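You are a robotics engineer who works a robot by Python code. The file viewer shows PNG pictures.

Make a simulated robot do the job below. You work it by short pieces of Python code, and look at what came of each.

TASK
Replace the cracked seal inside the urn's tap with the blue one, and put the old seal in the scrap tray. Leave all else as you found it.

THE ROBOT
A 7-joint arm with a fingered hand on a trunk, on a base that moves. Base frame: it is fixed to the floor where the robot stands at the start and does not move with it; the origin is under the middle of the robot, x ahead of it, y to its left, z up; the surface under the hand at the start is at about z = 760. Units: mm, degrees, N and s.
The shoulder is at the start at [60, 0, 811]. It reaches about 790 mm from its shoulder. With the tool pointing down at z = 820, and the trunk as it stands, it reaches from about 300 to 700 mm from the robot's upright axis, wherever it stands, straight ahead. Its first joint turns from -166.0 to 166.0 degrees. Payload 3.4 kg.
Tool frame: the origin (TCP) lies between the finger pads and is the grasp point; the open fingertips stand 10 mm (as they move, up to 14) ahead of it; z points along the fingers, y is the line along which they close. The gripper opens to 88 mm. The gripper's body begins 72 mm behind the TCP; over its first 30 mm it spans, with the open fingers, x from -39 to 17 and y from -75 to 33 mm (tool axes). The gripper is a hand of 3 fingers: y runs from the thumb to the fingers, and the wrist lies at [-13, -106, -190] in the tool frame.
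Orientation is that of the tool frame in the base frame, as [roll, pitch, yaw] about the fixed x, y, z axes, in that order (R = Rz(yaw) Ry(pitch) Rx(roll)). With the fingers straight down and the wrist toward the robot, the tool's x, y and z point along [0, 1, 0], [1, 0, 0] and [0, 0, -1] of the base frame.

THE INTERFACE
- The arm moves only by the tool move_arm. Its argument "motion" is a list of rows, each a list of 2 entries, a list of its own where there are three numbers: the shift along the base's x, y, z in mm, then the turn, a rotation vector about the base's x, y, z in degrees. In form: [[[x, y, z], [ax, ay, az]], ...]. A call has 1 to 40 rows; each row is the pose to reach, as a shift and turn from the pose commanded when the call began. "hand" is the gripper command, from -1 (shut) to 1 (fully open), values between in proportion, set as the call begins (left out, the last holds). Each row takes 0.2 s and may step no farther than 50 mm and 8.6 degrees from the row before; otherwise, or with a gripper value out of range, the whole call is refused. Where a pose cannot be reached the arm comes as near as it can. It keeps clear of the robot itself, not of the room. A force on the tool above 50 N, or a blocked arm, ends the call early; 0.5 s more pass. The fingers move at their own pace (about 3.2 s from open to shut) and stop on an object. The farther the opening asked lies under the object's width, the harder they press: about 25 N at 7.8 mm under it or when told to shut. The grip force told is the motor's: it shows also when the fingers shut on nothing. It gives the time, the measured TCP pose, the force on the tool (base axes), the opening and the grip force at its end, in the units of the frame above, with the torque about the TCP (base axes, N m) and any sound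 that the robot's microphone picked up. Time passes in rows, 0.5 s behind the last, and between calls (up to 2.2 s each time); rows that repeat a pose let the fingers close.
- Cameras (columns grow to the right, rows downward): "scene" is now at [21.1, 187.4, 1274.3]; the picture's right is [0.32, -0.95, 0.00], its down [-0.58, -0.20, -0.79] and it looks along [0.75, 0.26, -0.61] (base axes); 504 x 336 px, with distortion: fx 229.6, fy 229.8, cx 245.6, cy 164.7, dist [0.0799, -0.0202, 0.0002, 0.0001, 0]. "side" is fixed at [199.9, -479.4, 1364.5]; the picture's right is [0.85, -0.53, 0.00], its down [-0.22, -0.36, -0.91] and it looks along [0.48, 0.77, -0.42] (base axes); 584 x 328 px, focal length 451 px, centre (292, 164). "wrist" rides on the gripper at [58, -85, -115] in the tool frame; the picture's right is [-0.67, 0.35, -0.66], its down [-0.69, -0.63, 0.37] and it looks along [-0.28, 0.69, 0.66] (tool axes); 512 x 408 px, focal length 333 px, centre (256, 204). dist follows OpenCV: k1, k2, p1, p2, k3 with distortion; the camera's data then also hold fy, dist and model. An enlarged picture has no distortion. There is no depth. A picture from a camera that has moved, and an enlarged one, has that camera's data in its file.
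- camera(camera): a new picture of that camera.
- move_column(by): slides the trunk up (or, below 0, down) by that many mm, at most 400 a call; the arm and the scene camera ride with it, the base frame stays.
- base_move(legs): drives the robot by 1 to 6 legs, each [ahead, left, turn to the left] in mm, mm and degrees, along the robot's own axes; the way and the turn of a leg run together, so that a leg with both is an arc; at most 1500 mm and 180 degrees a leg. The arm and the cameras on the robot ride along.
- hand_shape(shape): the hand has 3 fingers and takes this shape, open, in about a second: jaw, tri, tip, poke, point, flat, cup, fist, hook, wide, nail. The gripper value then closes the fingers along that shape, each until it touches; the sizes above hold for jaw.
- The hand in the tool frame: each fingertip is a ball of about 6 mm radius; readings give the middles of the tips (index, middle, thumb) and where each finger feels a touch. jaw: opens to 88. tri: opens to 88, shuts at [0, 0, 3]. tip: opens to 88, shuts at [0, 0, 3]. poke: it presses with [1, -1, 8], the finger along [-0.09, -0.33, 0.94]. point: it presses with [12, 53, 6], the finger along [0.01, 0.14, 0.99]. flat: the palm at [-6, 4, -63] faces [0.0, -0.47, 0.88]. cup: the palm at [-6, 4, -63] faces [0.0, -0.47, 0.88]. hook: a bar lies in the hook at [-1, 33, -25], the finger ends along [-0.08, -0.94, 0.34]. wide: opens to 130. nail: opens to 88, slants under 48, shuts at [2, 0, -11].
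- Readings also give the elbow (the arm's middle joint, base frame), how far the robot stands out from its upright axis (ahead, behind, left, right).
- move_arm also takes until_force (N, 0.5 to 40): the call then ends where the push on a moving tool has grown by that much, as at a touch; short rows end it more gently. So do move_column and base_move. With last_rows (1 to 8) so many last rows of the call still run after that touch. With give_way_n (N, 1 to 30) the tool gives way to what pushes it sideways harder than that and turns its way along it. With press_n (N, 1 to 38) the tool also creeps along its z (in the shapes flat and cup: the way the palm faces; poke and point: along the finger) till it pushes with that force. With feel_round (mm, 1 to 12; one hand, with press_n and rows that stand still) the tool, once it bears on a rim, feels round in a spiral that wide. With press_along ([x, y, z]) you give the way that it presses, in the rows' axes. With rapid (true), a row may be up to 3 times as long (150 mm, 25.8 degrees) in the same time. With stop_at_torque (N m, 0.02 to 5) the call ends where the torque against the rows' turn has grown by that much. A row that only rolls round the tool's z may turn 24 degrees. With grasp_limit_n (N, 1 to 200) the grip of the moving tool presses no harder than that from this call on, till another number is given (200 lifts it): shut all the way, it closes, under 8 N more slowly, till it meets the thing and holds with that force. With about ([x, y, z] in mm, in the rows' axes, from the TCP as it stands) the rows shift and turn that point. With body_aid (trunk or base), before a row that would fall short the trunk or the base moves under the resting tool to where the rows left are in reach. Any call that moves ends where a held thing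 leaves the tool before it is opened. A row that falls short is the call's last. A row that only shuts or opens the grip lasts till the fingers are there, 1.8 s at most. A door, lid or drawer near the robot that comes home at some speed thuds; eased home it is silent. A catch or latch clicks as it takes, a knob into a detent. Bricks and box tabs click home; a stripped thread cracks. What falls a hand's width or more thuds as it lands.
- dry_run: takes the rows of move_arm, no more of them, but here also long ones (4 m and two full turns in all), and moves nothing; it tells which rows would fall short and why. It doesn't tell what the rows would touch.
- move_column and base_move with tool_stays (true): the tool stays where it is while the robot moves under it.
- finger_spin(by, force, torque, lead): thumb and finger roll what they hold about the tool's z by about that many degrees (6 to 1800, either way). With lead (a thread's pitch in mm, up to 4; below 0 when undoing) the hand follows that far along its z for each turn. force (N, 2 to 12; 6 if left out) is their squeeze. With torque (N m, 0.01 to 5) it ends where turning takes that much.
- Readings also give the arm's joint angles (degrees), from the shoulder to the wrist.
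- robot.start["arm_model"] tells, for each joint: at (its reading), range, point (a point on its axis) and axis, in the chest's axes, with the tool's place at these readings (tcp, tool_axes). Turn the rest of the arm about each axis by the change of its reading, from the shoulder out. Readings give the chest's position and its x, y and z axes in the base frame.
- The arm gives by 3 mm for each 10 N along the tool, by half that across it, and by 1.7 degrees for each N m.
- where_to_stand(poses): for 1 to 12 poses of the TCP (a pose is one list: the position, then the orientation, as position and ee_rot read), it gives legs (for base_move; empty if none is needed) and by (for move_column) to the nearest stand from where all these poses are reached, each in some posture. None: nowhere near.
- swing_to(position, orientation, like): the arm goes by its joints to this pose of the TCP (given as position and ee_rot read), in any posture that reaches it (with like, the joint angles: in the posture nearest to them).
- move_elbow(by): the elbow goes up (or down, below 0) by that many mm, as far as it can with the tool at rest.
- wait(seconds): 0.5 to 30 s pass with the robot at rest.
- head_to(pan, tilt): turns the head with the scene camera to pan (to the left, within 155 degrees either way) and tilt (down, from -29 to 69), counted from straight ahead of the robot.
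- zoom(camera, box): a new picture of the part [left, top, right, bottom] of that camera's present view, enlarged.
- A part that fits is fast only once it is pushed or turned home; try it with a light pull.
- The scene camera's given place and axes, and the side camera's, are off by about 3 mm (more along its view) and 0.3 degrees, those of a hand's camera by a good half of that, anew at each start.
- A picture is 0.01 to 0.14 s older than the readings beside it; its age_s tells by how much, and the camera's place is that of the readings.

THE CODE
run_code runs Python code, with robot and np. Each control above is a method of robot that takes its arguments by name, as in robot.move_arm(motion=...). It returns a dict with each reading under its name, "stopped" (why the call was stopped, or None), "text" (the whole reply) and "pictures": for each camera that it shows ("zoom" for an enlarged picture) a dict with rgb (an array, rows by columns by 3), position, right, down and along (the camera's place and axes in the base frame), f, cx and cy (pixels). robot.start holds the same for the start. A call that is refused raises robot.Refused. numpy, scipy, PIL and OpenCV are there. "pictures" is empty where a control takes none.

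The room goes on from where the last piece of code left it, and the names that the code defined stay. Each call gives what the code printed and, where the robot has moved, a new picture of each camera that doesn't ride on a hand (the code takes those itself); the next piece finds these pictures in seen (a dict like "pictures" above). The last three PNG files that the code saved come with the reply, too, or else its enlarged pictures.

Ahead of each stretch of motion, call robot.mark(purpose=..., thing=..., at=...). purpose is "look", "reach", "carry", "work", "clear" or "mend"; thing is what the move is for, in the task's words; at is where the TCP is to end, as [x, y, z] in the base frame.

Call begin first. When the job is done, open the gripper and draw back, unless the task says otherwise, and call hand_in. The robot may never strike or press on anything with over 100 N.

Request:
begin()

```text
The code runs in /workdir/runs/start0.
t: 0.0
position: [318.6, 258.8, 1106.7]
ee_rot: [179.9, 0.1, 90.0]
ft_force: [0.2, 0.1, -0.6]
ft_torque: [-0.04, 0.0, 0.01]
width: 87.5
grasp_force: 0.1
shape: jaw
fingertips: [[5.3, 50.3, 1.2], [-9.7, 50.4, 2.4], [0.1, -50.2, 0.4]]
joint angles: [-42.6, 12.5, 24.4, 35.0, -41.4, 110.0, 42.9]
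elbow: [113.0, 66.6, 1057.0]
trunk travel left (down, up): [-284.0, 306.0]
robot x, y, heading: [-1.3, -0.7, 0.0]
stands out: [383.0, 245.0, 336.0, 236.0]
chest position: [-0.8, 1.9, 809.6]
chest axes: [[1.0, 0.0, 0.0006], [0.0, 1.0, -0.001], [-0.0006, 0.001, 1.0]]
head pan, tilt: [18.9, 37.5]
at 0 s; pictures: scene, side
```

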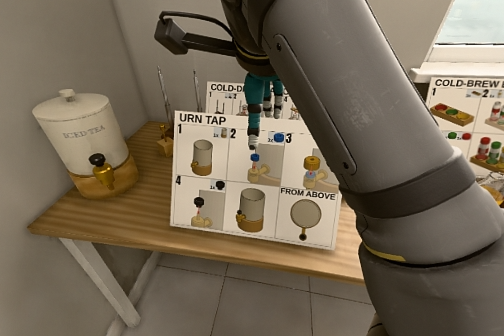

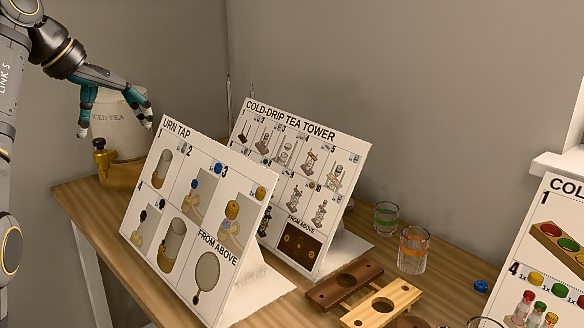

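```python
from PIL import Image
import json
print(robot.start.keys())
print(robot.start['arm_model'])
def sv(p,name):
    Image.fromarray(p['rgb']).save(name)
z=robot.zoom(camera='scene',box=[165,105,345,255]); sv(z['pictures']['zoom'],'a.png'); print(z['text'])
z=robot.zoom(camera='scene',box=[20,80,180,210]); sv(z['pictures']['zoom'],'b.png')
z=robot.zoom(camera='side',box=[60,80,200,200]); sv(z['pictures']['zoom'],'c.png')
print({k:v for k,v in z['pictures']['zoom'].items() if k!='rgb'})
```

```text
dict_keys(['stopped', 'text', 't', 'position', 'ee_rot', 'ft_force', 'ft_torque', 'width', 'grasp_force', 'shape', 'fingertips', 'joint angles', 'elbow', 'trunk travel left (down, up)', 'robot x, y, heading', 'stands out', 'chest position', 'chest axes', 'head pan, tilt', 'pictures', 'arm_model'])
{'at': [-42.65, 12.48, 24.41, 34.98, -41.37, 109.97, 42.89], 'range': [[-164.0, 164.0], [-84.0, 118.0], [-147.0, 147.0], [2.0, 147.0], [-164.0, 164.0], [-115.0, 115.0], [-172.0, 172.0]], 'point': [[60.4, -0.6, -153.2], [60.5, -0.8, 0.3], [72.9, 10.6, 76.6], [114.8, 68.2, 247.8], [141.8, 109.1, 340.9], [214.7, 244.0, 486.1], [256.7, 244.1, 430.1]], 'axis': [[-0.0006, 0.001, -1.0], [-0.6775, 0.7355, 0.0011], [0.1596, 0.1455, 0.9764], [-0.9137, 0.3963, 0.0903], [0.3451, 0.6389, 0.6875], [-0.5437, 0.7332, -0.4085], [0.6012, 0.0006, -0.7991]], 'slides': [False, False, False, False, False, False, False], 'tcp': [320.4, 256.9, 296.2], 'tool_axes': [[0.0003, 1.0, 0.001], [1.0, -0.0003, -0.0008], [-0.0008, 0.001, -1.0]]}
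2.23 times; it has an f, cx and cy of its own
{'position': array([ 199.9, -479.4, 1364.5]), 'right': array([ 0.8482, -0.5297,  0.    ]), 'down': array([-0.2239, -0.3585, -0.9063]), 'along': array([ 0.48  ,  0.7687, -0.4226]), 'f': 1231.6, 'cx': 734.8, 'cy': 229.6, 'age_s': 0.044}
at 0 s; pictures: a.png, b.png, c.png
```

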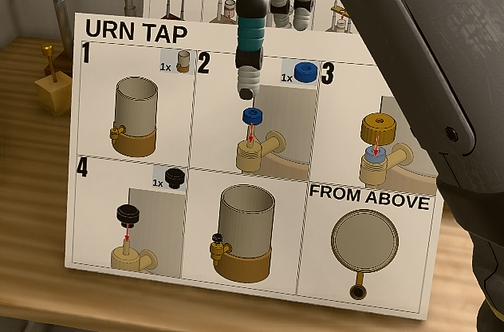

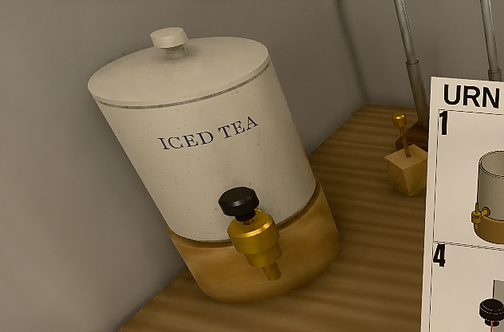

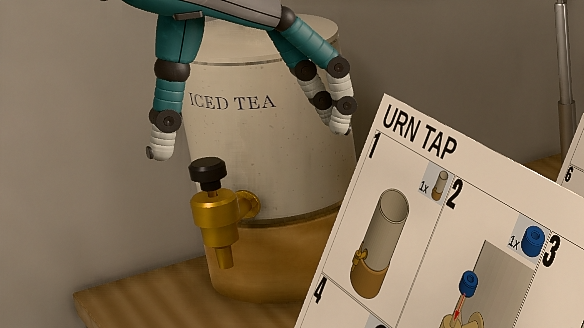

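```python
def zm(cam,box,name=None,scale=2):
    z=robot.zoom(camera=cam,box=box); p=z['pictures']['zoom']
    if name:
        im=Image.fromarray(p['rgb']); im=im.resize((int(im.width*scale),int(im.height*scale)),Image.LANCZOS); im.save(name)
    return p
zm('scene',[222,122,292,188],'a.png')
zm('scene',[275,125,345,192],'b.png')
zm('scene',[168,175,288,245],'c.png')
```

```text
at 0 s; pictures: a.png, b.png, c.png
```

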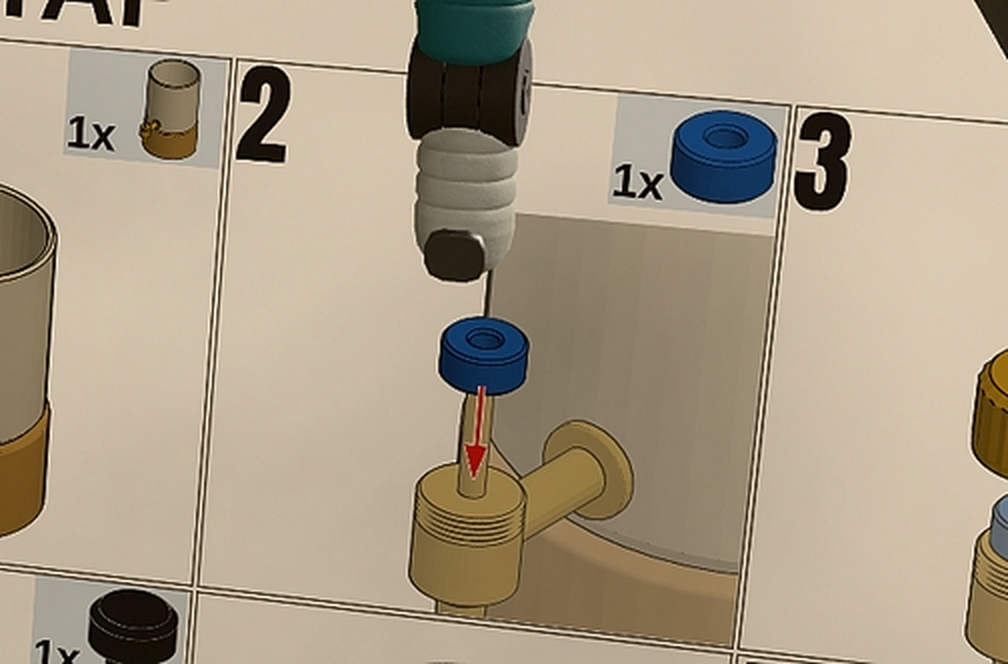

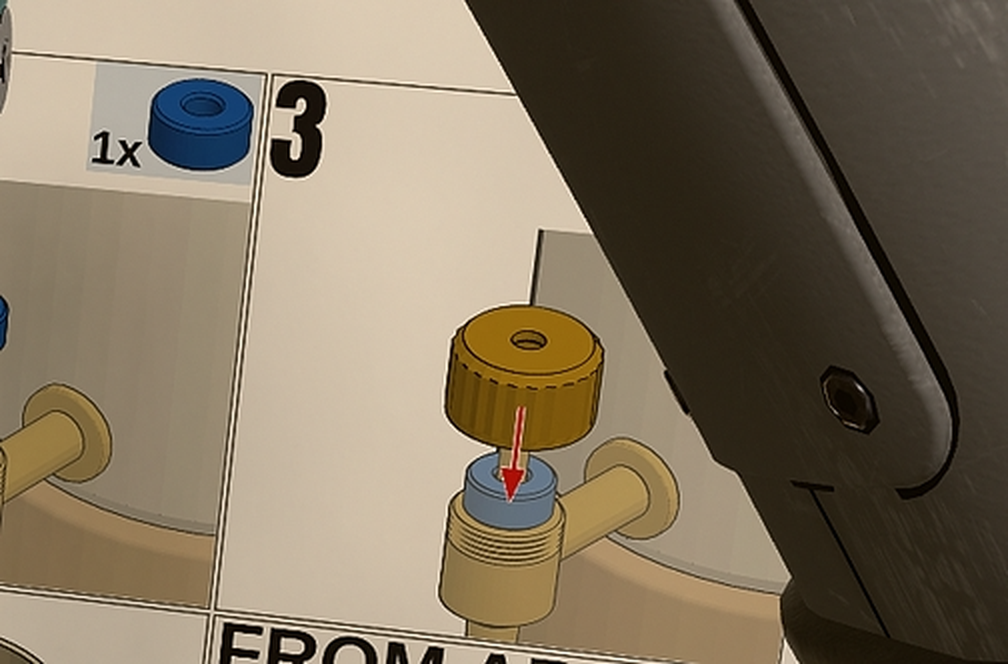

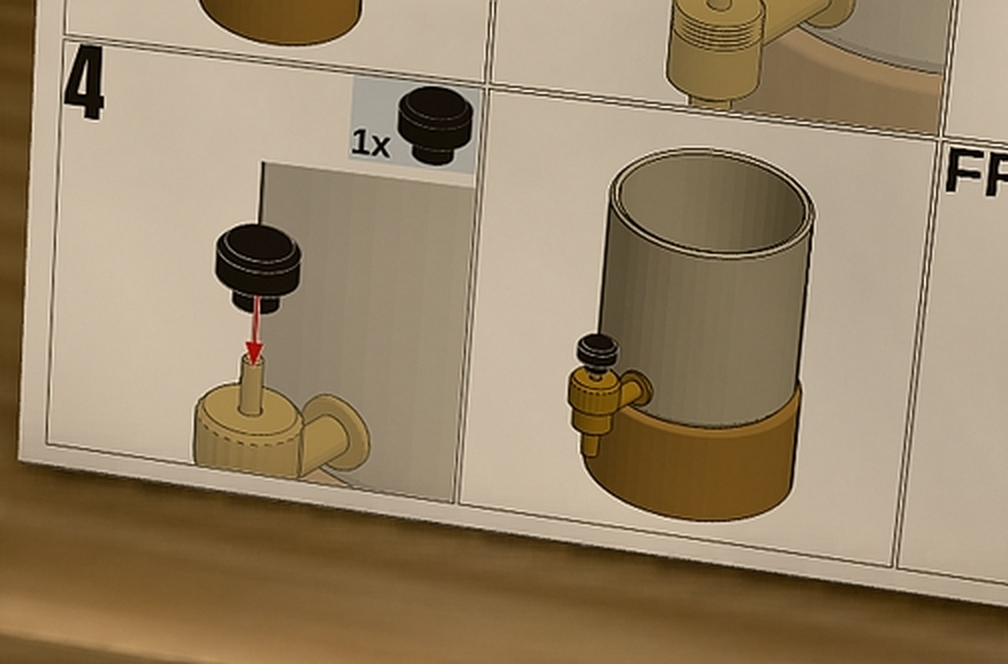

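```python
zm('side',[300,170,584,328],'a.png')
zm('side',[75,128,135,190],'b.png')
zm('scene',[75,145,125,200],'c.png')
```

```text
at 0 s; pictures: a.png, b.png, c.png
```

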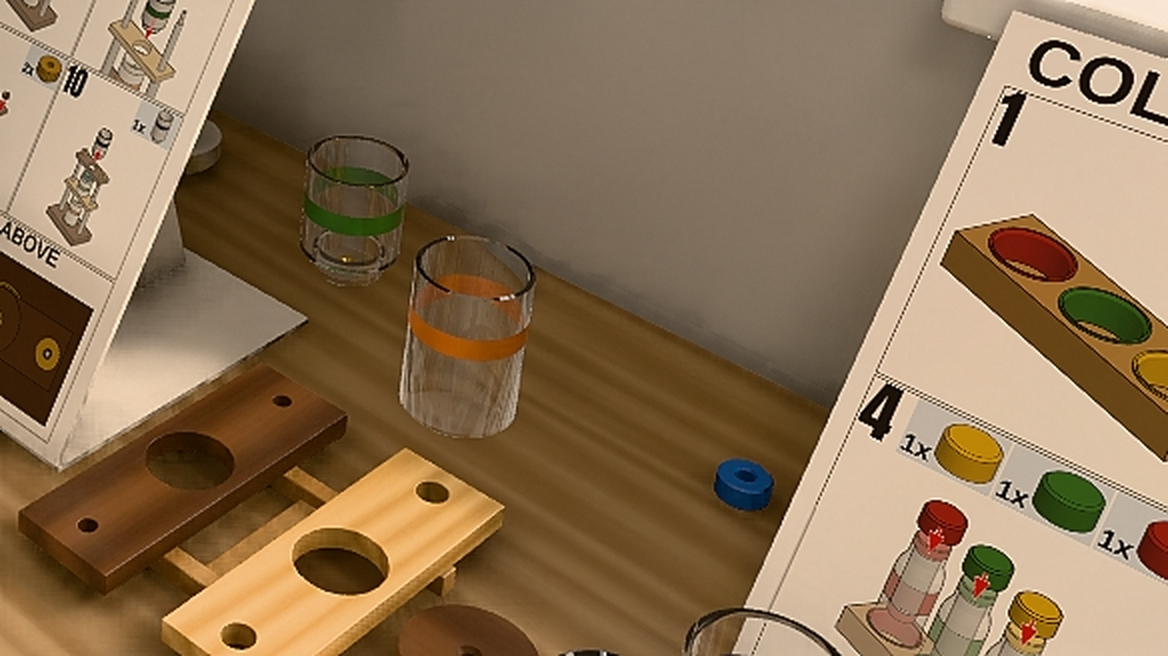

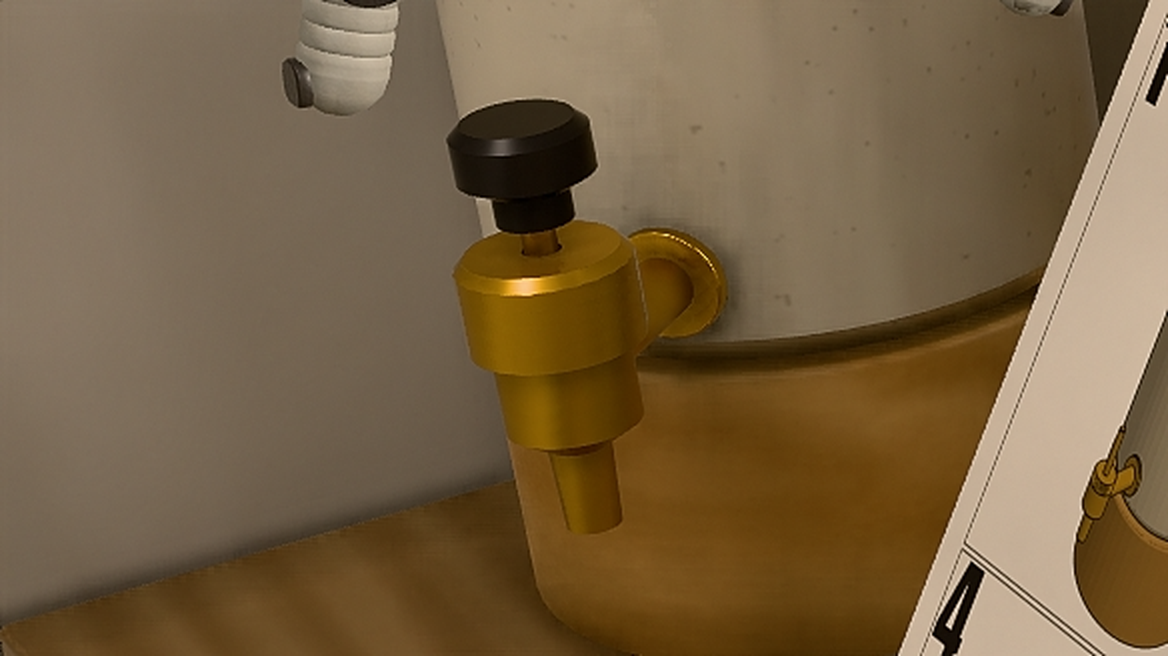

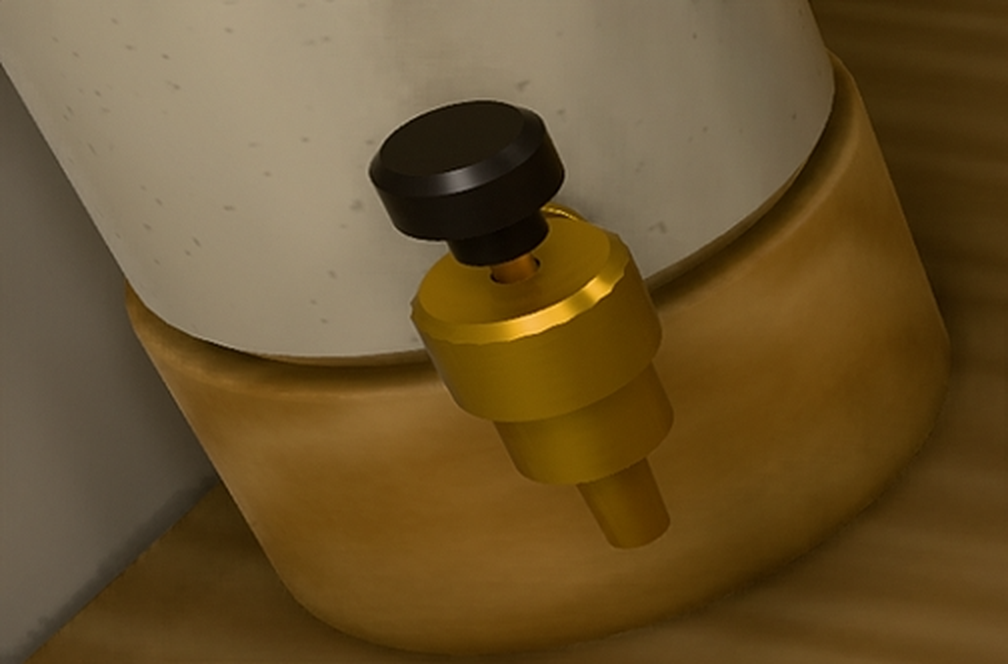

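```python
import cv2
def ray(p,u,v):
    d=p['along']+p['right']*(u-p['cx'])/p['f']+p['down']*(v-p['cy'])/p.get('fy',p['f'])
    return np.array(p['position'],float), d/np.linalg.norm(d)
def tri(rs):
    A=np.zeros((3,3));b=np.zeros(3)
    for o,d in rs:
        M=np.eye(3)-np.outer(d,d);A+=M;b+=M@o
    x=np.linalg.solve(A,b)
    return x,[np.linalg.norm(np.cross(x-o,d)) for o,d in rs]
def onz(p,u,v,z):
    o,d=ray(p,u,v); return o+d*(z-o[2])/d[2]
def proj(p,X):
    X=np.array(X,float)-p['position']; z=X@p['along']
    return np.stack([p['cx']+p['f']*(X@p['right'])/z, p['cy']+p['f']*(X@p['down'])/z],-1)
side0=zm('side',[75,128,135,190]); sc0=zm('scene',[75,145,125,200])
print('knob top',tri([ray(side0,519/2,120/2),ray(sc0,455/2,140/2)]))
print('cap top',tri([ray(side0,542/2,248/2),ray(sc0,515/2,269/2)]))
print('spout',tri([ray(side0,595/2,523/2),ray(sc0,640/2,530/2)]))
sideb=zm('side',[300,170,584,328])
print('blue',onz(sideb,744/2,475/2,772))
print({k:v for k,v in robot.start['pictures']['scene'].items() if k!='rgb'})
sc_start=robot.start['pictures']['scene']; side_start=robot.start['pictures']['side']
scfull0=zm('scene',[0,0,504,336],'b.png')
robot.mark(purpose='look',thing='scrap tray',at=[318.6,258.8,1106.7])
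r=robot.head_to(pan=-35,tilt=38)
print(r['text'])
p=zm('scene',[0,0,504,336],'a.png')
```

```text
knob top (array([348.06206671, 686.99740052, 936.77977908]), [np.float64(0.789122305457617), np.float64(0.7891223054576457)])
cap top (array([347.6755639 , 686.76004086, 903.4537911 ]), [np.float64(0.8858296547829779), np.float64(0.8858296547832817)])
spout (array([347.32522293, 685.57853654, 828.79579719]), [np.float64(0.6814435150470461), np.float64(0.6814435150469407)])
blue [892.46435912 -76.75565194 772.        ]
{'position': array([  21.1,  187.4, 1274.3]), 'right': array([ 0.3247, -0.9458,  0.0011]), 'down': array([-0.5752, -0.1984, -0.7936]), 'along': array([ 0.7509,  0.2571, -0.6084]), 'f': 229.6, 'cx': 245.6, 'cy': 164.7, 'fy': 229.8, 'dist': array([ 0.0799, -0.0202,  0.0002,  0.0001,  0.    ]), 'model': 'radial', 'age_s': 0.032}
t: 1.6
position: [318.6, 258.9, 1106.8]
ee_rot: [179.8, 0.1, 90.0]
ft_force: [-0.1, -0.1, 0.2]
ft_torque: [-0.02, -0.04, 0.01]
width: 87.6
grasp_force: 0.1
shape: jaw
fingertips: [[5.3, 50.3, 1.2], [-9.7, 50.4, 2.4], [0.1, -50.2, 0.4]]
joint angles: [-42.8, 12.6, 24.4, 34.8, -41.6, 110.1, 42.8]
elbow: [114.5, 67.5, 1059.3]
trunk travel left (down, up): [-284.0, 306.0]
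robot x, y, heading: [-1.3, -0.7, 0.0]
stands out: [383.0, 245.0, 337.0, 236.0]
chest position: [-0.8, 1.9, 809.6]
chest axes: [[1.0, 0.0, 0.0006], [0.0, 1.0, -0.0009], [-0.0006, 0.0009, 1.0]]
head pan, tilt: [-35.0, 38.0]
at 2 s; pictures: scene, side, b.png, a.png
```

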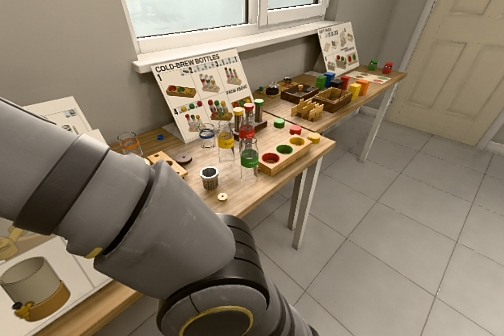

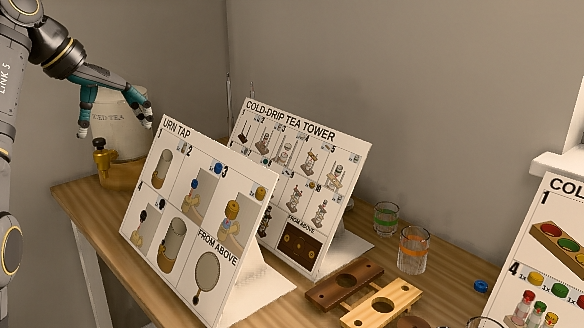

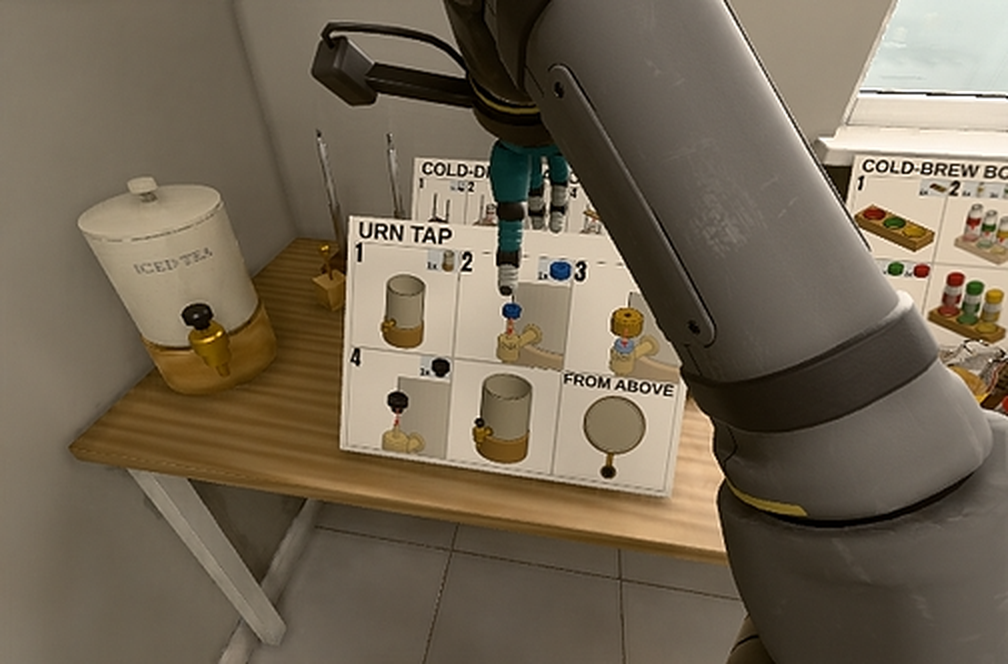

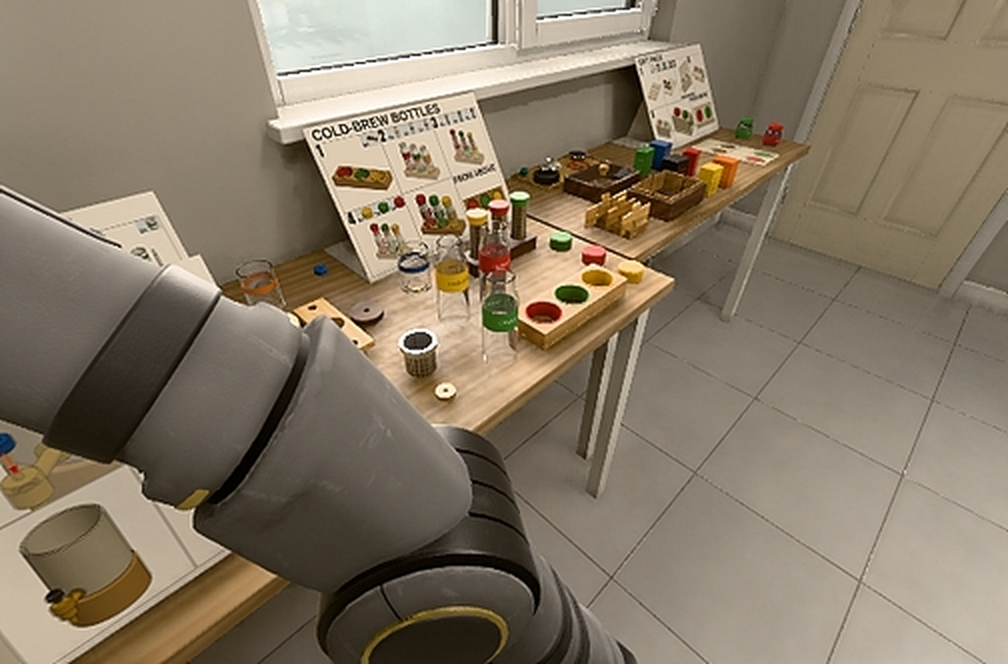

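```python
scR=p
pa=zm('scene',[250,50,410,130],'a.png')
pb=zm('scene',[110,110,260,215],'b.png')
pc=zm('side',[320,170,400,250],'c.png')
```

```text
at 2 s; pictures: a.png, b.png, c.png
```

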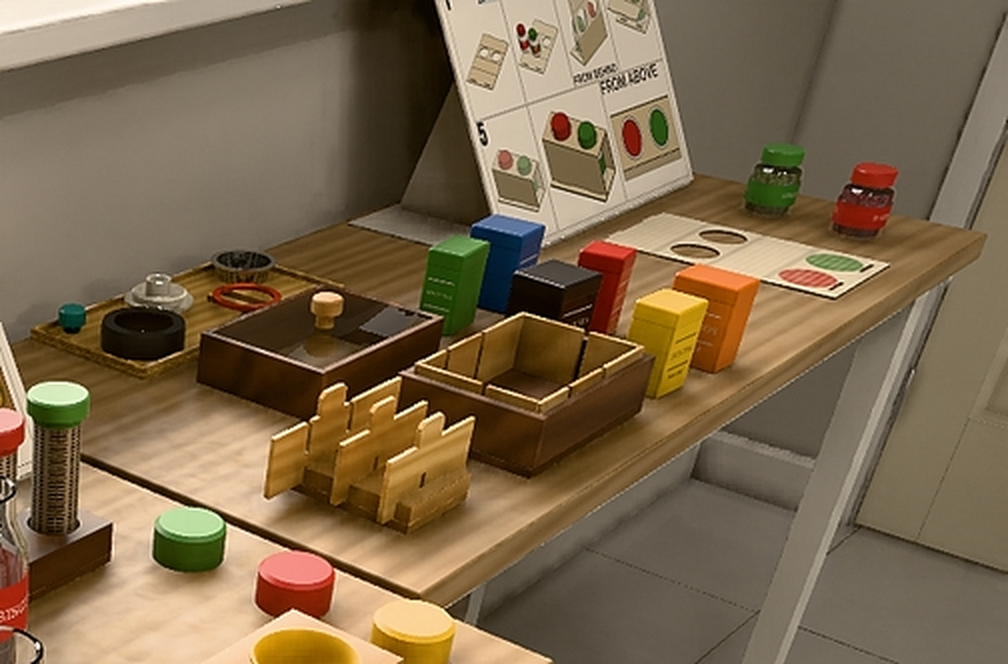

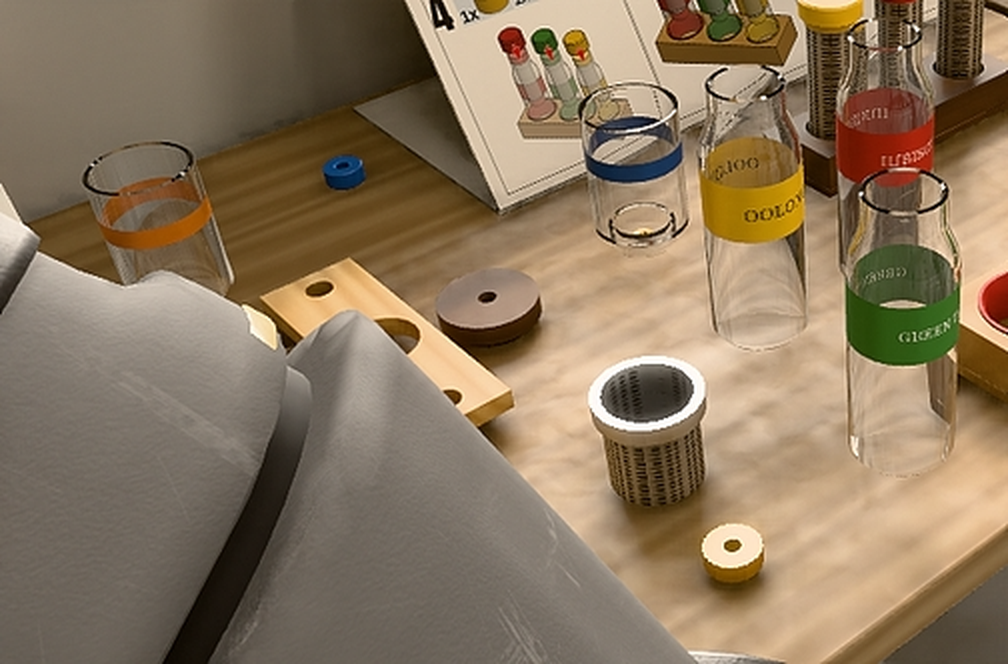

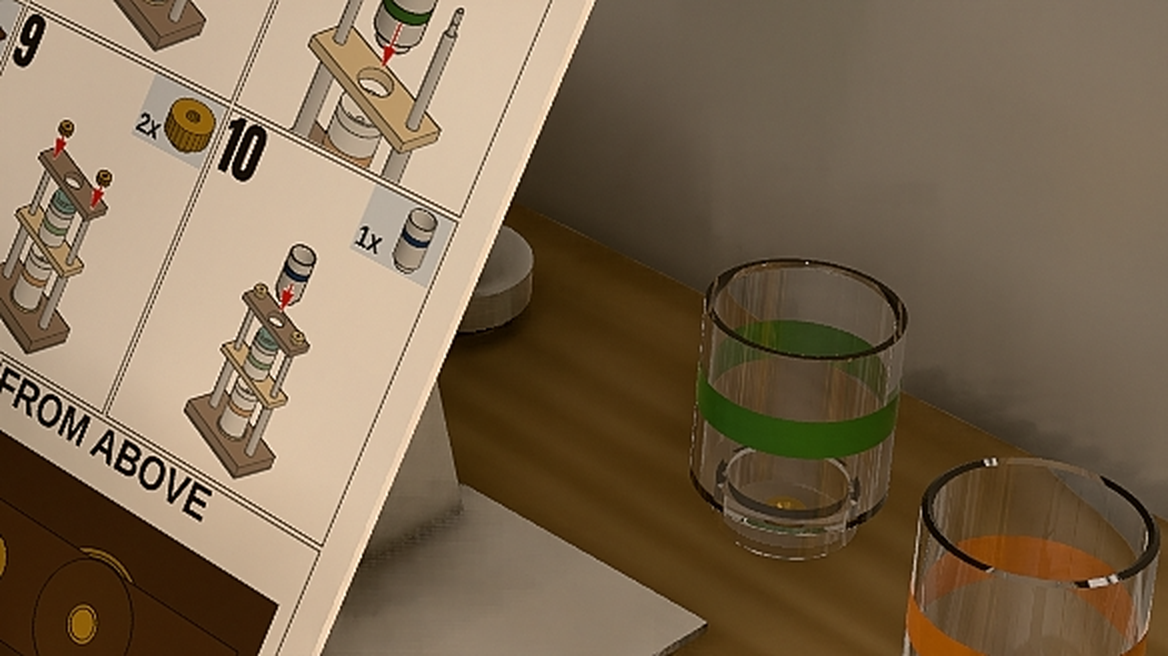

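```python
print('blue',tri([ray(sideb,744/2,475/2),ray(pb,343/2,165/2)]))
w=robot.camera(camera='wrist'); w0=w['pictures']['wrist']
def sv2(p,name,s=2):
    im=Image.fromarray(p['rgb']); im.resize((im.width*s,im.height*s),Image.LANCZOS).save(name)
sv2(w0,'a.png')
print({k:v for k,v in w0.items() if k!='rgb'})
zm('scene',[248,70,308,105],'b.png')
zm('side',[220,250,480,328],'c.png')
```

```text
blue (array([890.54435151, -77.87810029, 775.76596138]), [np.float64(1.705330011510888), np.float64(1.7053300115107994)])
{'position': array([ 233.2,  317. , 1222.2]), 'right': array([ 0.3481, -0.669 ,  0.6567]), 'down': array([-0.6295, -0.6859, -0.365 ]), 'along': array([ 0.6946, -0.2863, -0.6599]), 'f': 333.0, 'cx': 256.0, 'cy': 204.0, 'age_s': 0.042}
at 2 s; pictures: a.png, b.png, c.png
```

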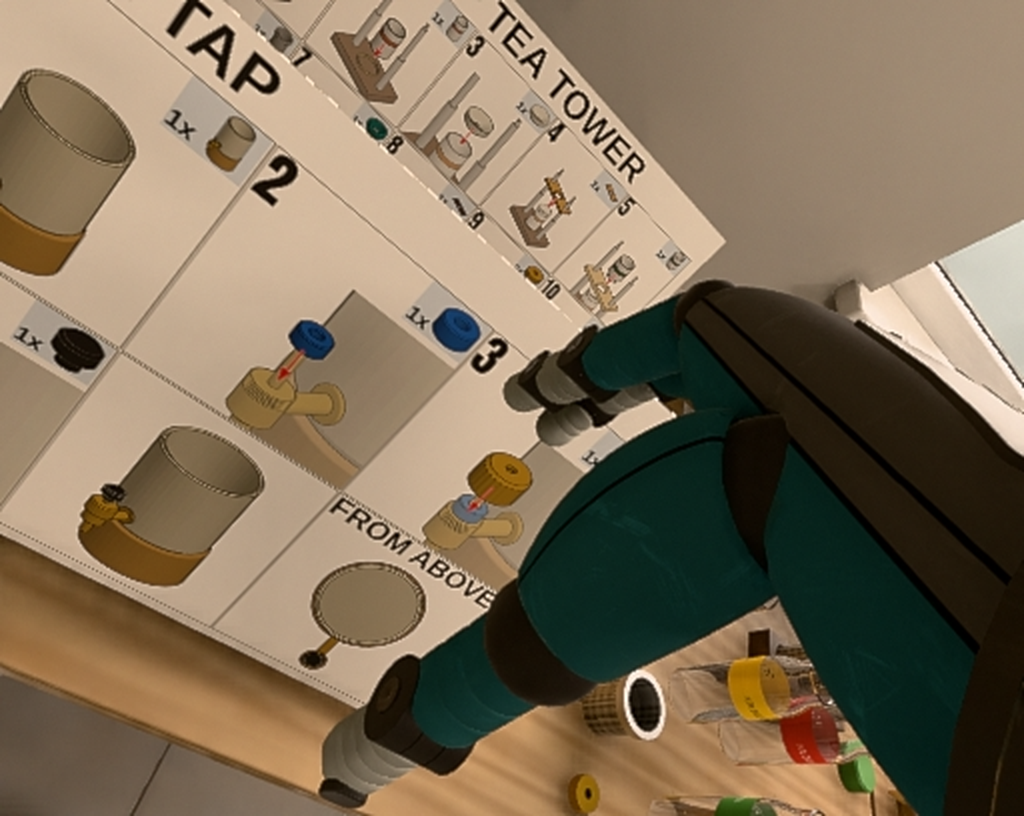

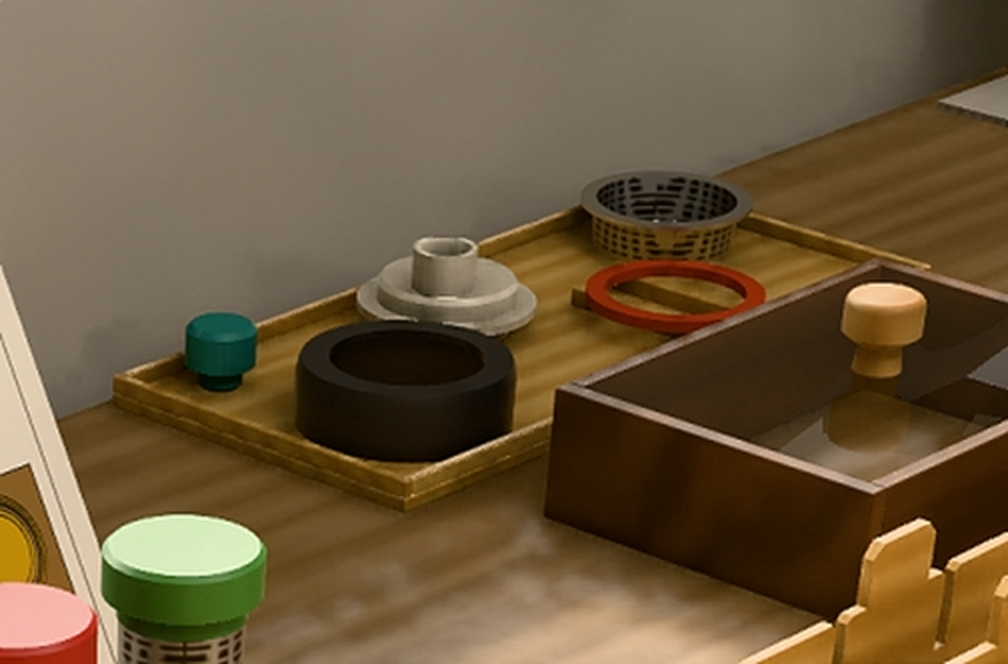

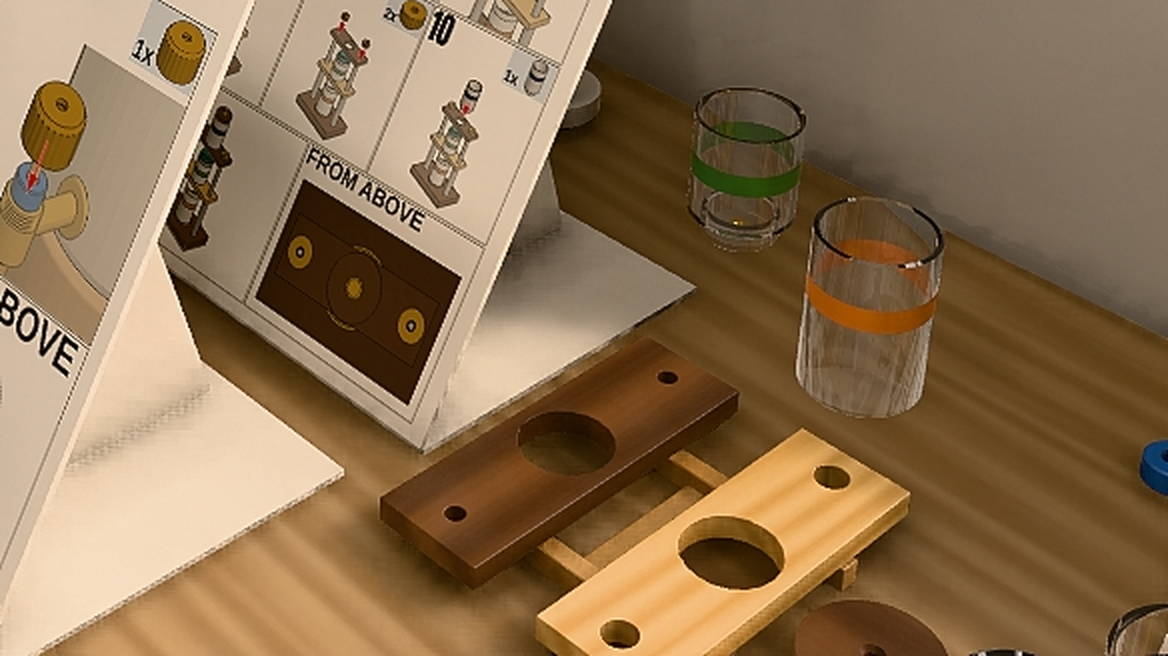

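```python
robot.mark(purpose='look',thing='room beside the urn, scrap tray',at=[318.6,258.8,1106.7])
r=robot.head_to(pan=75,tilt=40)
scL=zm('scene',[0,0,504,336],'a.png')
print({k:v for k,v in scL.items() if k!='rgb'})
```

```text
{'position': array([ -38.7,  241.3, 1270.4]), 'right': array([ 9.655e-01, -2.604e-01,  8.000e-04]), 'down': array([-0.1669, -0.6213, -0.7655]), 'along': array([ 0.1999,  0.739 , -0.6434]), 'f': 234.8, 'cx': 246.2, 'cy': 162.7, 'age_s': 0.018}
at 4 s; pictures: scene, side, a.png
```

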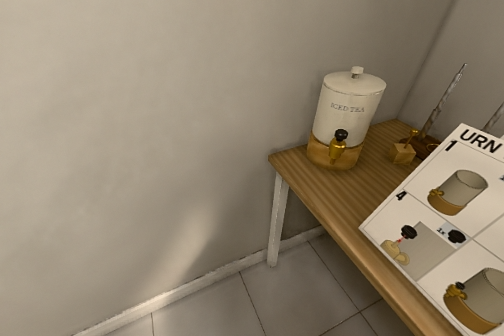

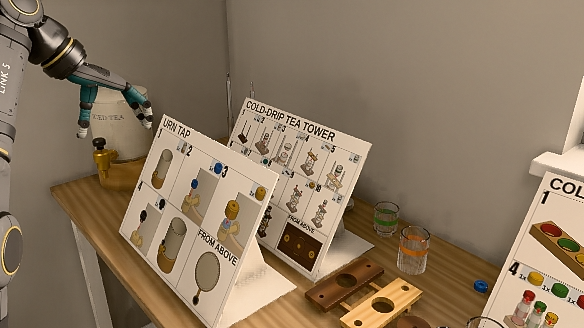

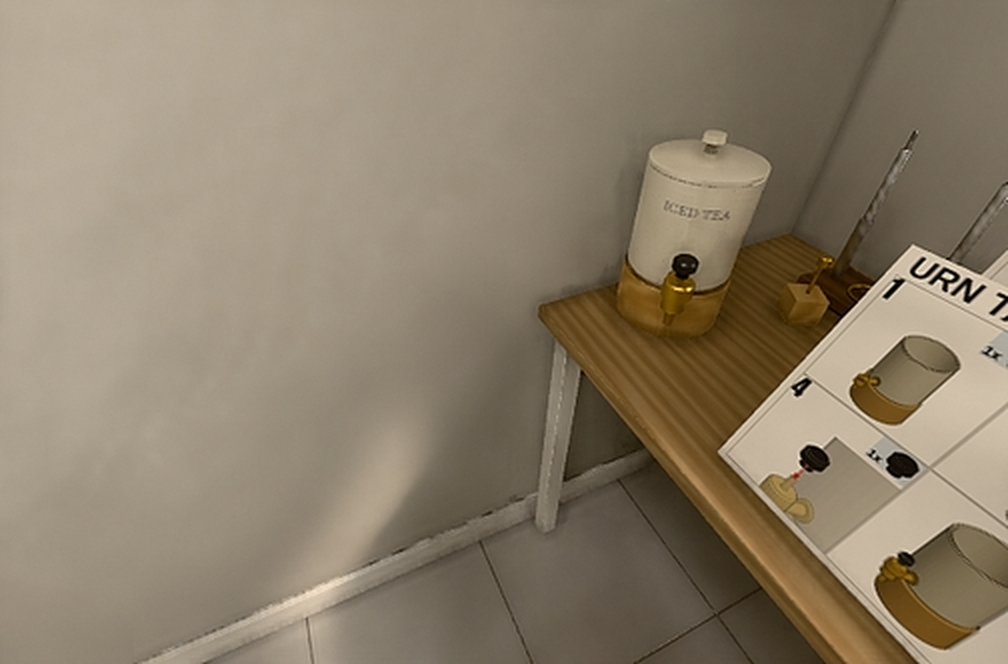

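```python
np.set_printoptions(precision=1,suppress=True)
def T(*a): 
    x,e=tri([ray(p,u/2,v/2) for p,u,v in a]); return x, np.round(e,1)
def Z(p,u,v,z): return onz(p,u/2,v/2,z)
print('table corner FL',T((scL,540,306),(scfull0,69,447),(side_start,100,374)),Z(scL,540,306,760),Z(scfull0,69,447,760))
print('table corner BL',Z(scL,790,235,760),Z(scfull0,298,238,760))
print('table front',Z(scfull0,720,545,760),Z(scR,673,279,760),Z(scR,808,146,760))
print('wall base',Z(scL,310,617,0),Z(scL,620,480,0),Z(scL,200,660,0))
print('leg',Z(scL,545,530,0))
print('lid knob',T((scL,715,134),(scfull0,142,182)))
print('card TL',T((scL,913,245),(scfull0,349,215),(side_start,329,228)))
print('card BL',Z(scL,719,452,762),Z(scfull0,340,447,762))
print('card BR',Z(scfull0,670,497,762))
print('card TR',T((side_start,562,354),(scR,198,255)))
print('card2 TL',T((side_start,494,195),(scfull0,414,158)))
print('card2 TR',T((side_start,742,287),(scR,153,191)))
print('card2 BR',Z(side_start,630,563,762),'foot',Z(side_start,750,490,762),'foot1',Z(side_start,594,572,762))
print('card3 TL',T((side_start,1094,346),(scR,303,128)),'BL',Z(scR,370,284,762),'foot',Z(scR,325,250,762))
print('rod1',T((scL,915,131),(scfull0,318,130),(side_start,456,147)))
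print('rod2',T((scfull0,391,133),(side_start,504,163)))
print('block',Z(scL,803,320,760),T((scL,826,260),(scfull0,326,246)))
print('orange glass top',T((sideb,476,268),(pb,140,168)))
print('green glass',Z(sideb,350,270,760))
print('blue glass',Z(pb,640,232,760),'yellow',Z(pb,760,325,760),'green',Z(pb,900,445,760))
uL=zm('scene',[290,50,440,180],'a.png')
zm('scene',[380,100,460,180],'b.png')
tL=zm('scene',[315,120,365,170],'c.png')
```

```text
table corner FL (array([216.8, 859.2, 757.9]), array([0.6, 0.7, 0.2])) [215.5 857.3 760. ] [216.2 855.4 760. ]
table corner BL [830.5 955.7 760. ] [828. 952. 760.]
table front [356.9  32.9 760. ] [ 464.7 -658.   760. ] [  753.  -1755.6   760. ]
wall base [-355.2  757.1    0. ] [539.3 899.4   0. ] [-594.4  731.     0. ]
leg [267.4 812.4   0. ]
lid knob (array([ 441.2,  815.8, 1050.3]), array([1.2, 1.2]))
card TL (array([ 479.9,  532.2, 1026.8]), array([0.9, 1.5, 2.2]))
card BL [332.9 508.2 762. ] [333.5 510.  762. ]
card BR [399.6  88.6 762. ]
card TR (array([ 548.5,  113.1, 1022.9]), array([3., 3.]))
card2 TL (array([ 707.9,  557.2, 1024.2]), array([2., 2.]))
card2 TR (array([ 766.1,  133.9, 1027.9]), array([1.2, 1.2]))
card2 BR [625.  113.3 762. ] foot [813.2 144.9 762. ] foot1 [586.7 121.1 762. ]
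card3 TL (array([ 938.8, -121.9, 1027.9]), array([4., 4.])) BL [ 797.7 -143.5  762. ] foot [ 985.6 -117.5  762. ]
rod1 (array([ 751.7,  769.1, 1040.3]), array([4.1, 1. , 3.7]))
rod2 (array([ 757.7,  623.4, 1044.9]), array([1.5, 1.5]))
block [637.8 703.3 760. ] (array([667.3, 738.9, 854.9]), array([0.9, 0.9]))
orange glass top (array([825. ,  43.7, 847.8]), array([1.5, 1.5]))
green glass [865.3 167.8 760. ]
blue glass [ 732.5 -211.   760. ] yellow [ 604.9 -222.5  760. ] green [ 473.1 -228.5  760. ]
at 4 s; pictures: a.png, b.png, c.png
```

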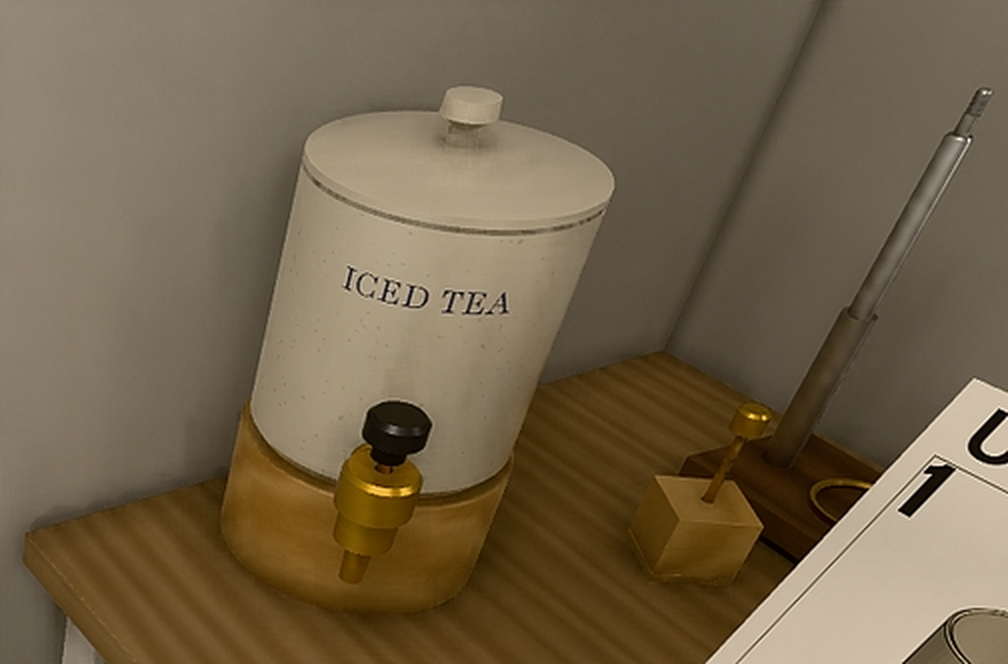

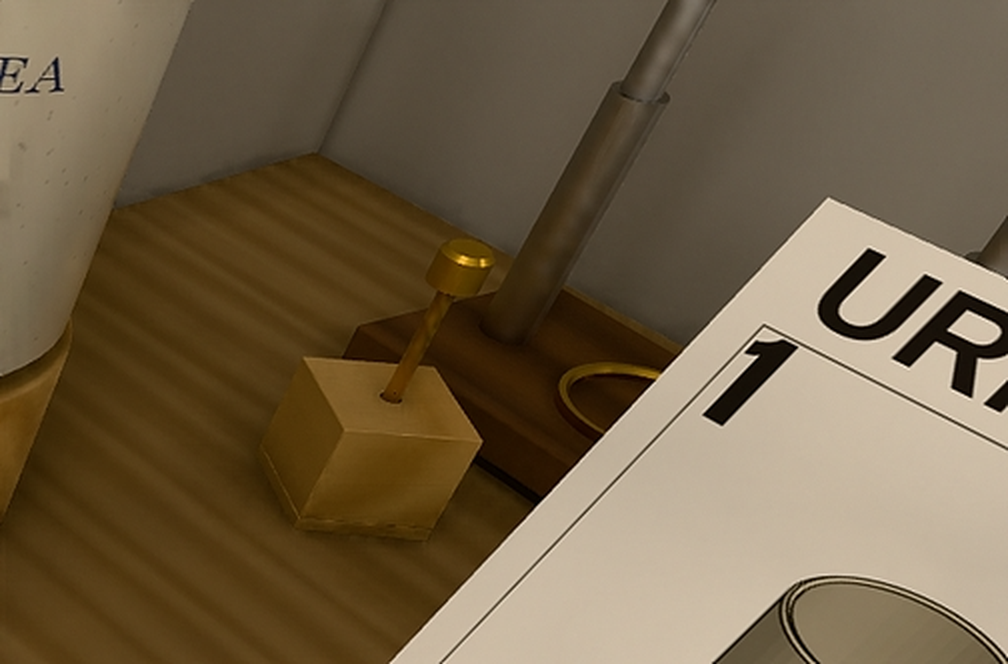

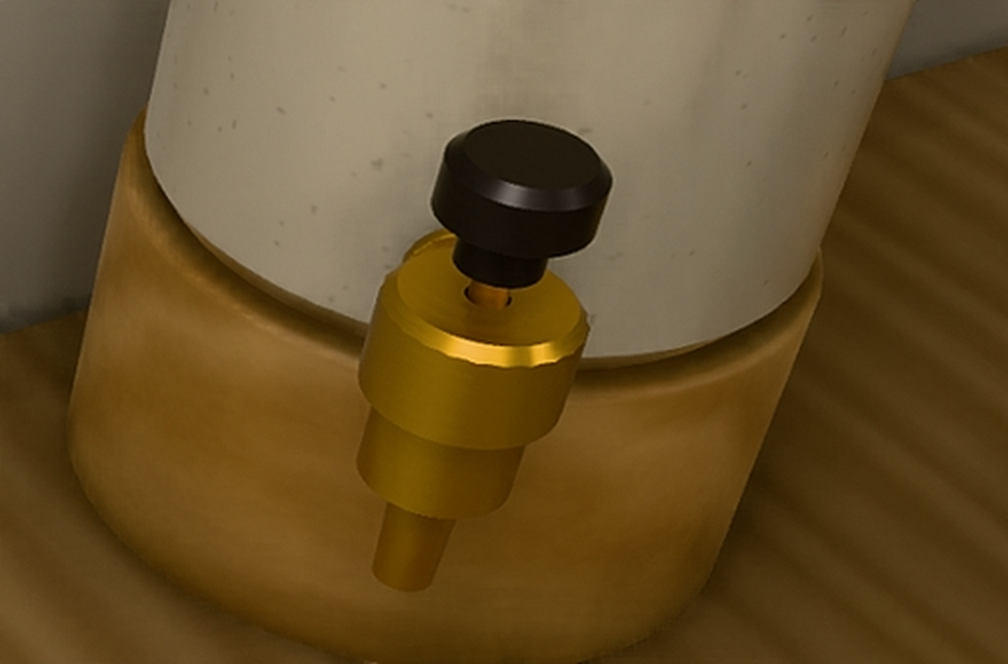

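```python
from scipy.spatial.transform import Rotation as Rot, Slerp
from scipy.optimize import least_squares
AM=robot.start['arm_model']
Q0=np.array(AM['at']);PT=np.array(AM['point']);AX=np.array(AM['axis']);RG=np.array(AM['range'])
AX=AX/np.linalg.norm(AX,axis=1)[:,None]
def fk(q):
    R=np.eye(3);t=np.zeros(3);pts=[]
    for i in range(7):
        pts.append(R@PT[i]+t)
        Ri=Rot.from_rotvec(AX[i]*np.radians(q[i]-Q0[i])).as_matrix()
        t=R@(PT[i]-Ri@PT[i])+t;R=R@Ri
    return R@np.array(AM['tcp'])+t,R@np.array(AM['tool_axes']).T,np.array(pts)
def Rpsi(psi): return Rot.from_euler('xyz',[180,0,90+psi],degrees=True).as_matrix()
def ik(P,R,base,zc,q0=Q0):
    Rb=Rot.from_euler('z',base[2],degrees=True).as_matrix();o=np.array([base[0],base[1],zc])
    Pc=Rb.T@(np.array(P)-o);Rc=Rb.T@R
    def f(q):
        p,r,_=fk(q)
        return np.r_[p-Pc,300*Rot.from_matrix(r@Rc.T).as_rotvec(),0.01*(q-q0)]
    s=least_squares(f,np.clip(q0,RG[:,0]+.1,RG[:,1]-.1),bounds=(RG[:,0],RG[:,1]))
    return s.x,np.linalg.norm(s.fun[:6]),(fk(s.x)[2]@Rb.T+o)
TAP=np.array([347.8,686.8])
for base,zc in [((-60,380,30),1060),((-60,380,30),960),((-30,350,30),1100)]:
    print(base,zc)
    for z in (892,):
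      for psi in (-30,0,30,60,90,120):
        q,e,pts=ik([*TAP,z],Rpsi(psi),base,zc,np.array([0,20,0,70,0,55,0.]))
        print(z,psi,q,round(e,1),'elbow',pts[3])
print(robot.where_to_stand(poses=[[348,687,892,180,0,90+p] for p in (-20,20,60,100)]+[[348,687,1000,180,0,120],[310,600,775,180,0,120]])['text'])
print(robot.where_to_stand(poses=[[890,-78,768,180,0,90],[890,-78,1000,180,0,90]])['text'])
```

```text
(-60, 380, 30) 1060
892 -30 [-52.5  36.  -38.3 103.2 -22.6  43.2  97.2] 0.0 elbow [  36.6  579.9 1255.3]
892 0 [-64.9  34.8 -55.4 115.8  -0.1  17.4  51.4] 0.0 elbow [   7.   575.9 1263. ]
892 30 [-25.2  19.6 -18.2 120.8  -0.    3.9  10. ] 0.0 elbow [  69.2  500.2 1294.6]
892 60 [ 40.9  29.2  45.9 116.5  -2.5  10.4 -32.5] 0.0 elbow [ 142.9  405.7 1275.7]
892 90 [ 46.2  41.   51.  104.4   5.9  31.3 -72.3] 0.0 elbow [ 180.   382.8 1242.5]
892 120 [ 34.   46.5  39.9  87.5  11.   56.5 -99.7] 0.0 elbow [ 200.8  417.2 1220.4]
(-60, 380, 30) 960
892 -30 [-30.4  19.6 -10.9  98.2 -38.1  61.6  98.7] 0.0 elbow [  57.4  509.7 1194.3]
892 0 [-19.4  10.   -2.8 110.7 -42.   40.1  74.9] 0.0 elbow [  45.5  468.1 1210.8]
892 30 [ -8.    6.    0.3 115.6 -13.6  22.2  19.3] 0.0 elbow [  41.1  447.4 1215.6]
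892 60 [ 10.5   9.5  11.1 111.4  32.5  30.3 -54.3] 0.0 elbow [  62.8  441.1 1211.4]
892 90 [ 21.2  19.3  19.1  99.4  35.4  50.4 -84.3] 0.0 elbow [ 106.6  438.3 1195.2]
892 120 [ 27.   33.2  30.2  82.2  22.3  70.4 -98.9] 0.0 elbow [ 159.3  435.5 1161.7]
(-30, 350, 30) 1100
892 -30 [-62.2  46.3 -44.  101.3 -10.5  41.3  96.6] 0.0 elbow [  38.9  585.5 1262.5]
892 0 [-70.4  44.1 -54.4 114.9   9.1  15.8  53.2] 0.0 elbow [  15.   576.9 1273.4]
892 30 [  10.4   27.9   28.   121.4 -102.9   19.5  107.5] 0.0 elbow [ 157.7  444.5 1316. ]
892 60 [ 25.6  31.7  35.3 118.8 -13.5   1.3 -16.4] 0.0 elbow [ 181.4  411.5 1307.1]
892 90 [ 43.2  47.9  53.3 107.9  -8.   21.9 -59.8] 0.0 elbow [ 230.6  359.1 1259.5]
892 120 [ 33.8  52.4  45.5  91.8   3.4  47.1 -93.9] 0.0 elbow [ 245.1  389.5 1239.7]
legs: [[75.0, 300.0, 0.0]]
by: 100.0
legs: [[300.0, -75.0, 0.0], [0.0, 0.0, 30.0]]
by: 300.0
at 4 s; pictures: scene, side
```

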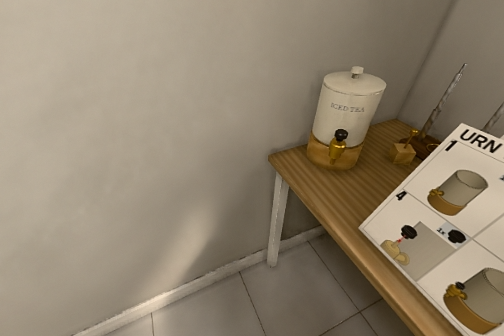

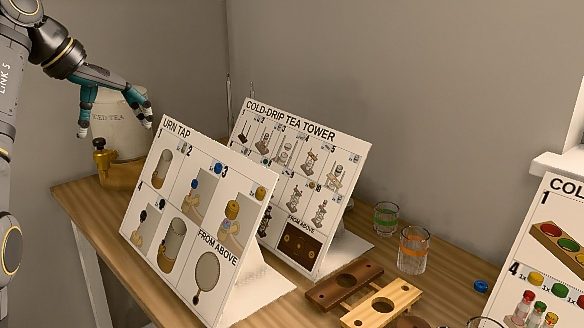

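```python
def ortho(p,x0,x1,y0,y1,res=2.0,z=760):
    xs=np.arange(x1,x0,-res);ys=np.arange(y1,y0,-res)
    X=np.stack([*np.meshgrid(xs,ys,indexing='ij'),np.full((len(xs),len(ys)),z)],-1)
    uv=proj(p,X).astype(np.float32)
    uv[((X-p['position'])@p['along'])<=0]=-10
    im=cv2.remap(p['rgb'],uv[...,0],uv[...,1],cv2.INTER_CUBIC)
    for x in range(int(np.ceil(x0/100))*100,int(x1),100):
        for y in range(int(np.ceil(y0/100))*100,int(y1),100):
            c=(int((y1-y)/res),int((x1-x)/res)); cv2.circle(im,c,1,(255,0,0),-1)
            if x%200==0 and y%200==0: cv2.putText(im,f'{x},{y}',c,0,0.3,(0,0,255),1)
    return im
ims=[ortho(p,200,1100,-700,1000,2.5) for p in (side_start,scfull0,scR,w0,scL)]
ims.append(ims[0]*0)
Image.fromarray(np.vstack([np.hstack(ims[0:2]),np.hstack(ims[2:4]),np.hstack(ims[4:6])])).save('a.png')
zm('wrist',[180,300,420,408],'b.png')
zm('side',[190,90,290,190],'c.png')
```

```text
at 4 s; pictures: a.png, b.png, c.png
```

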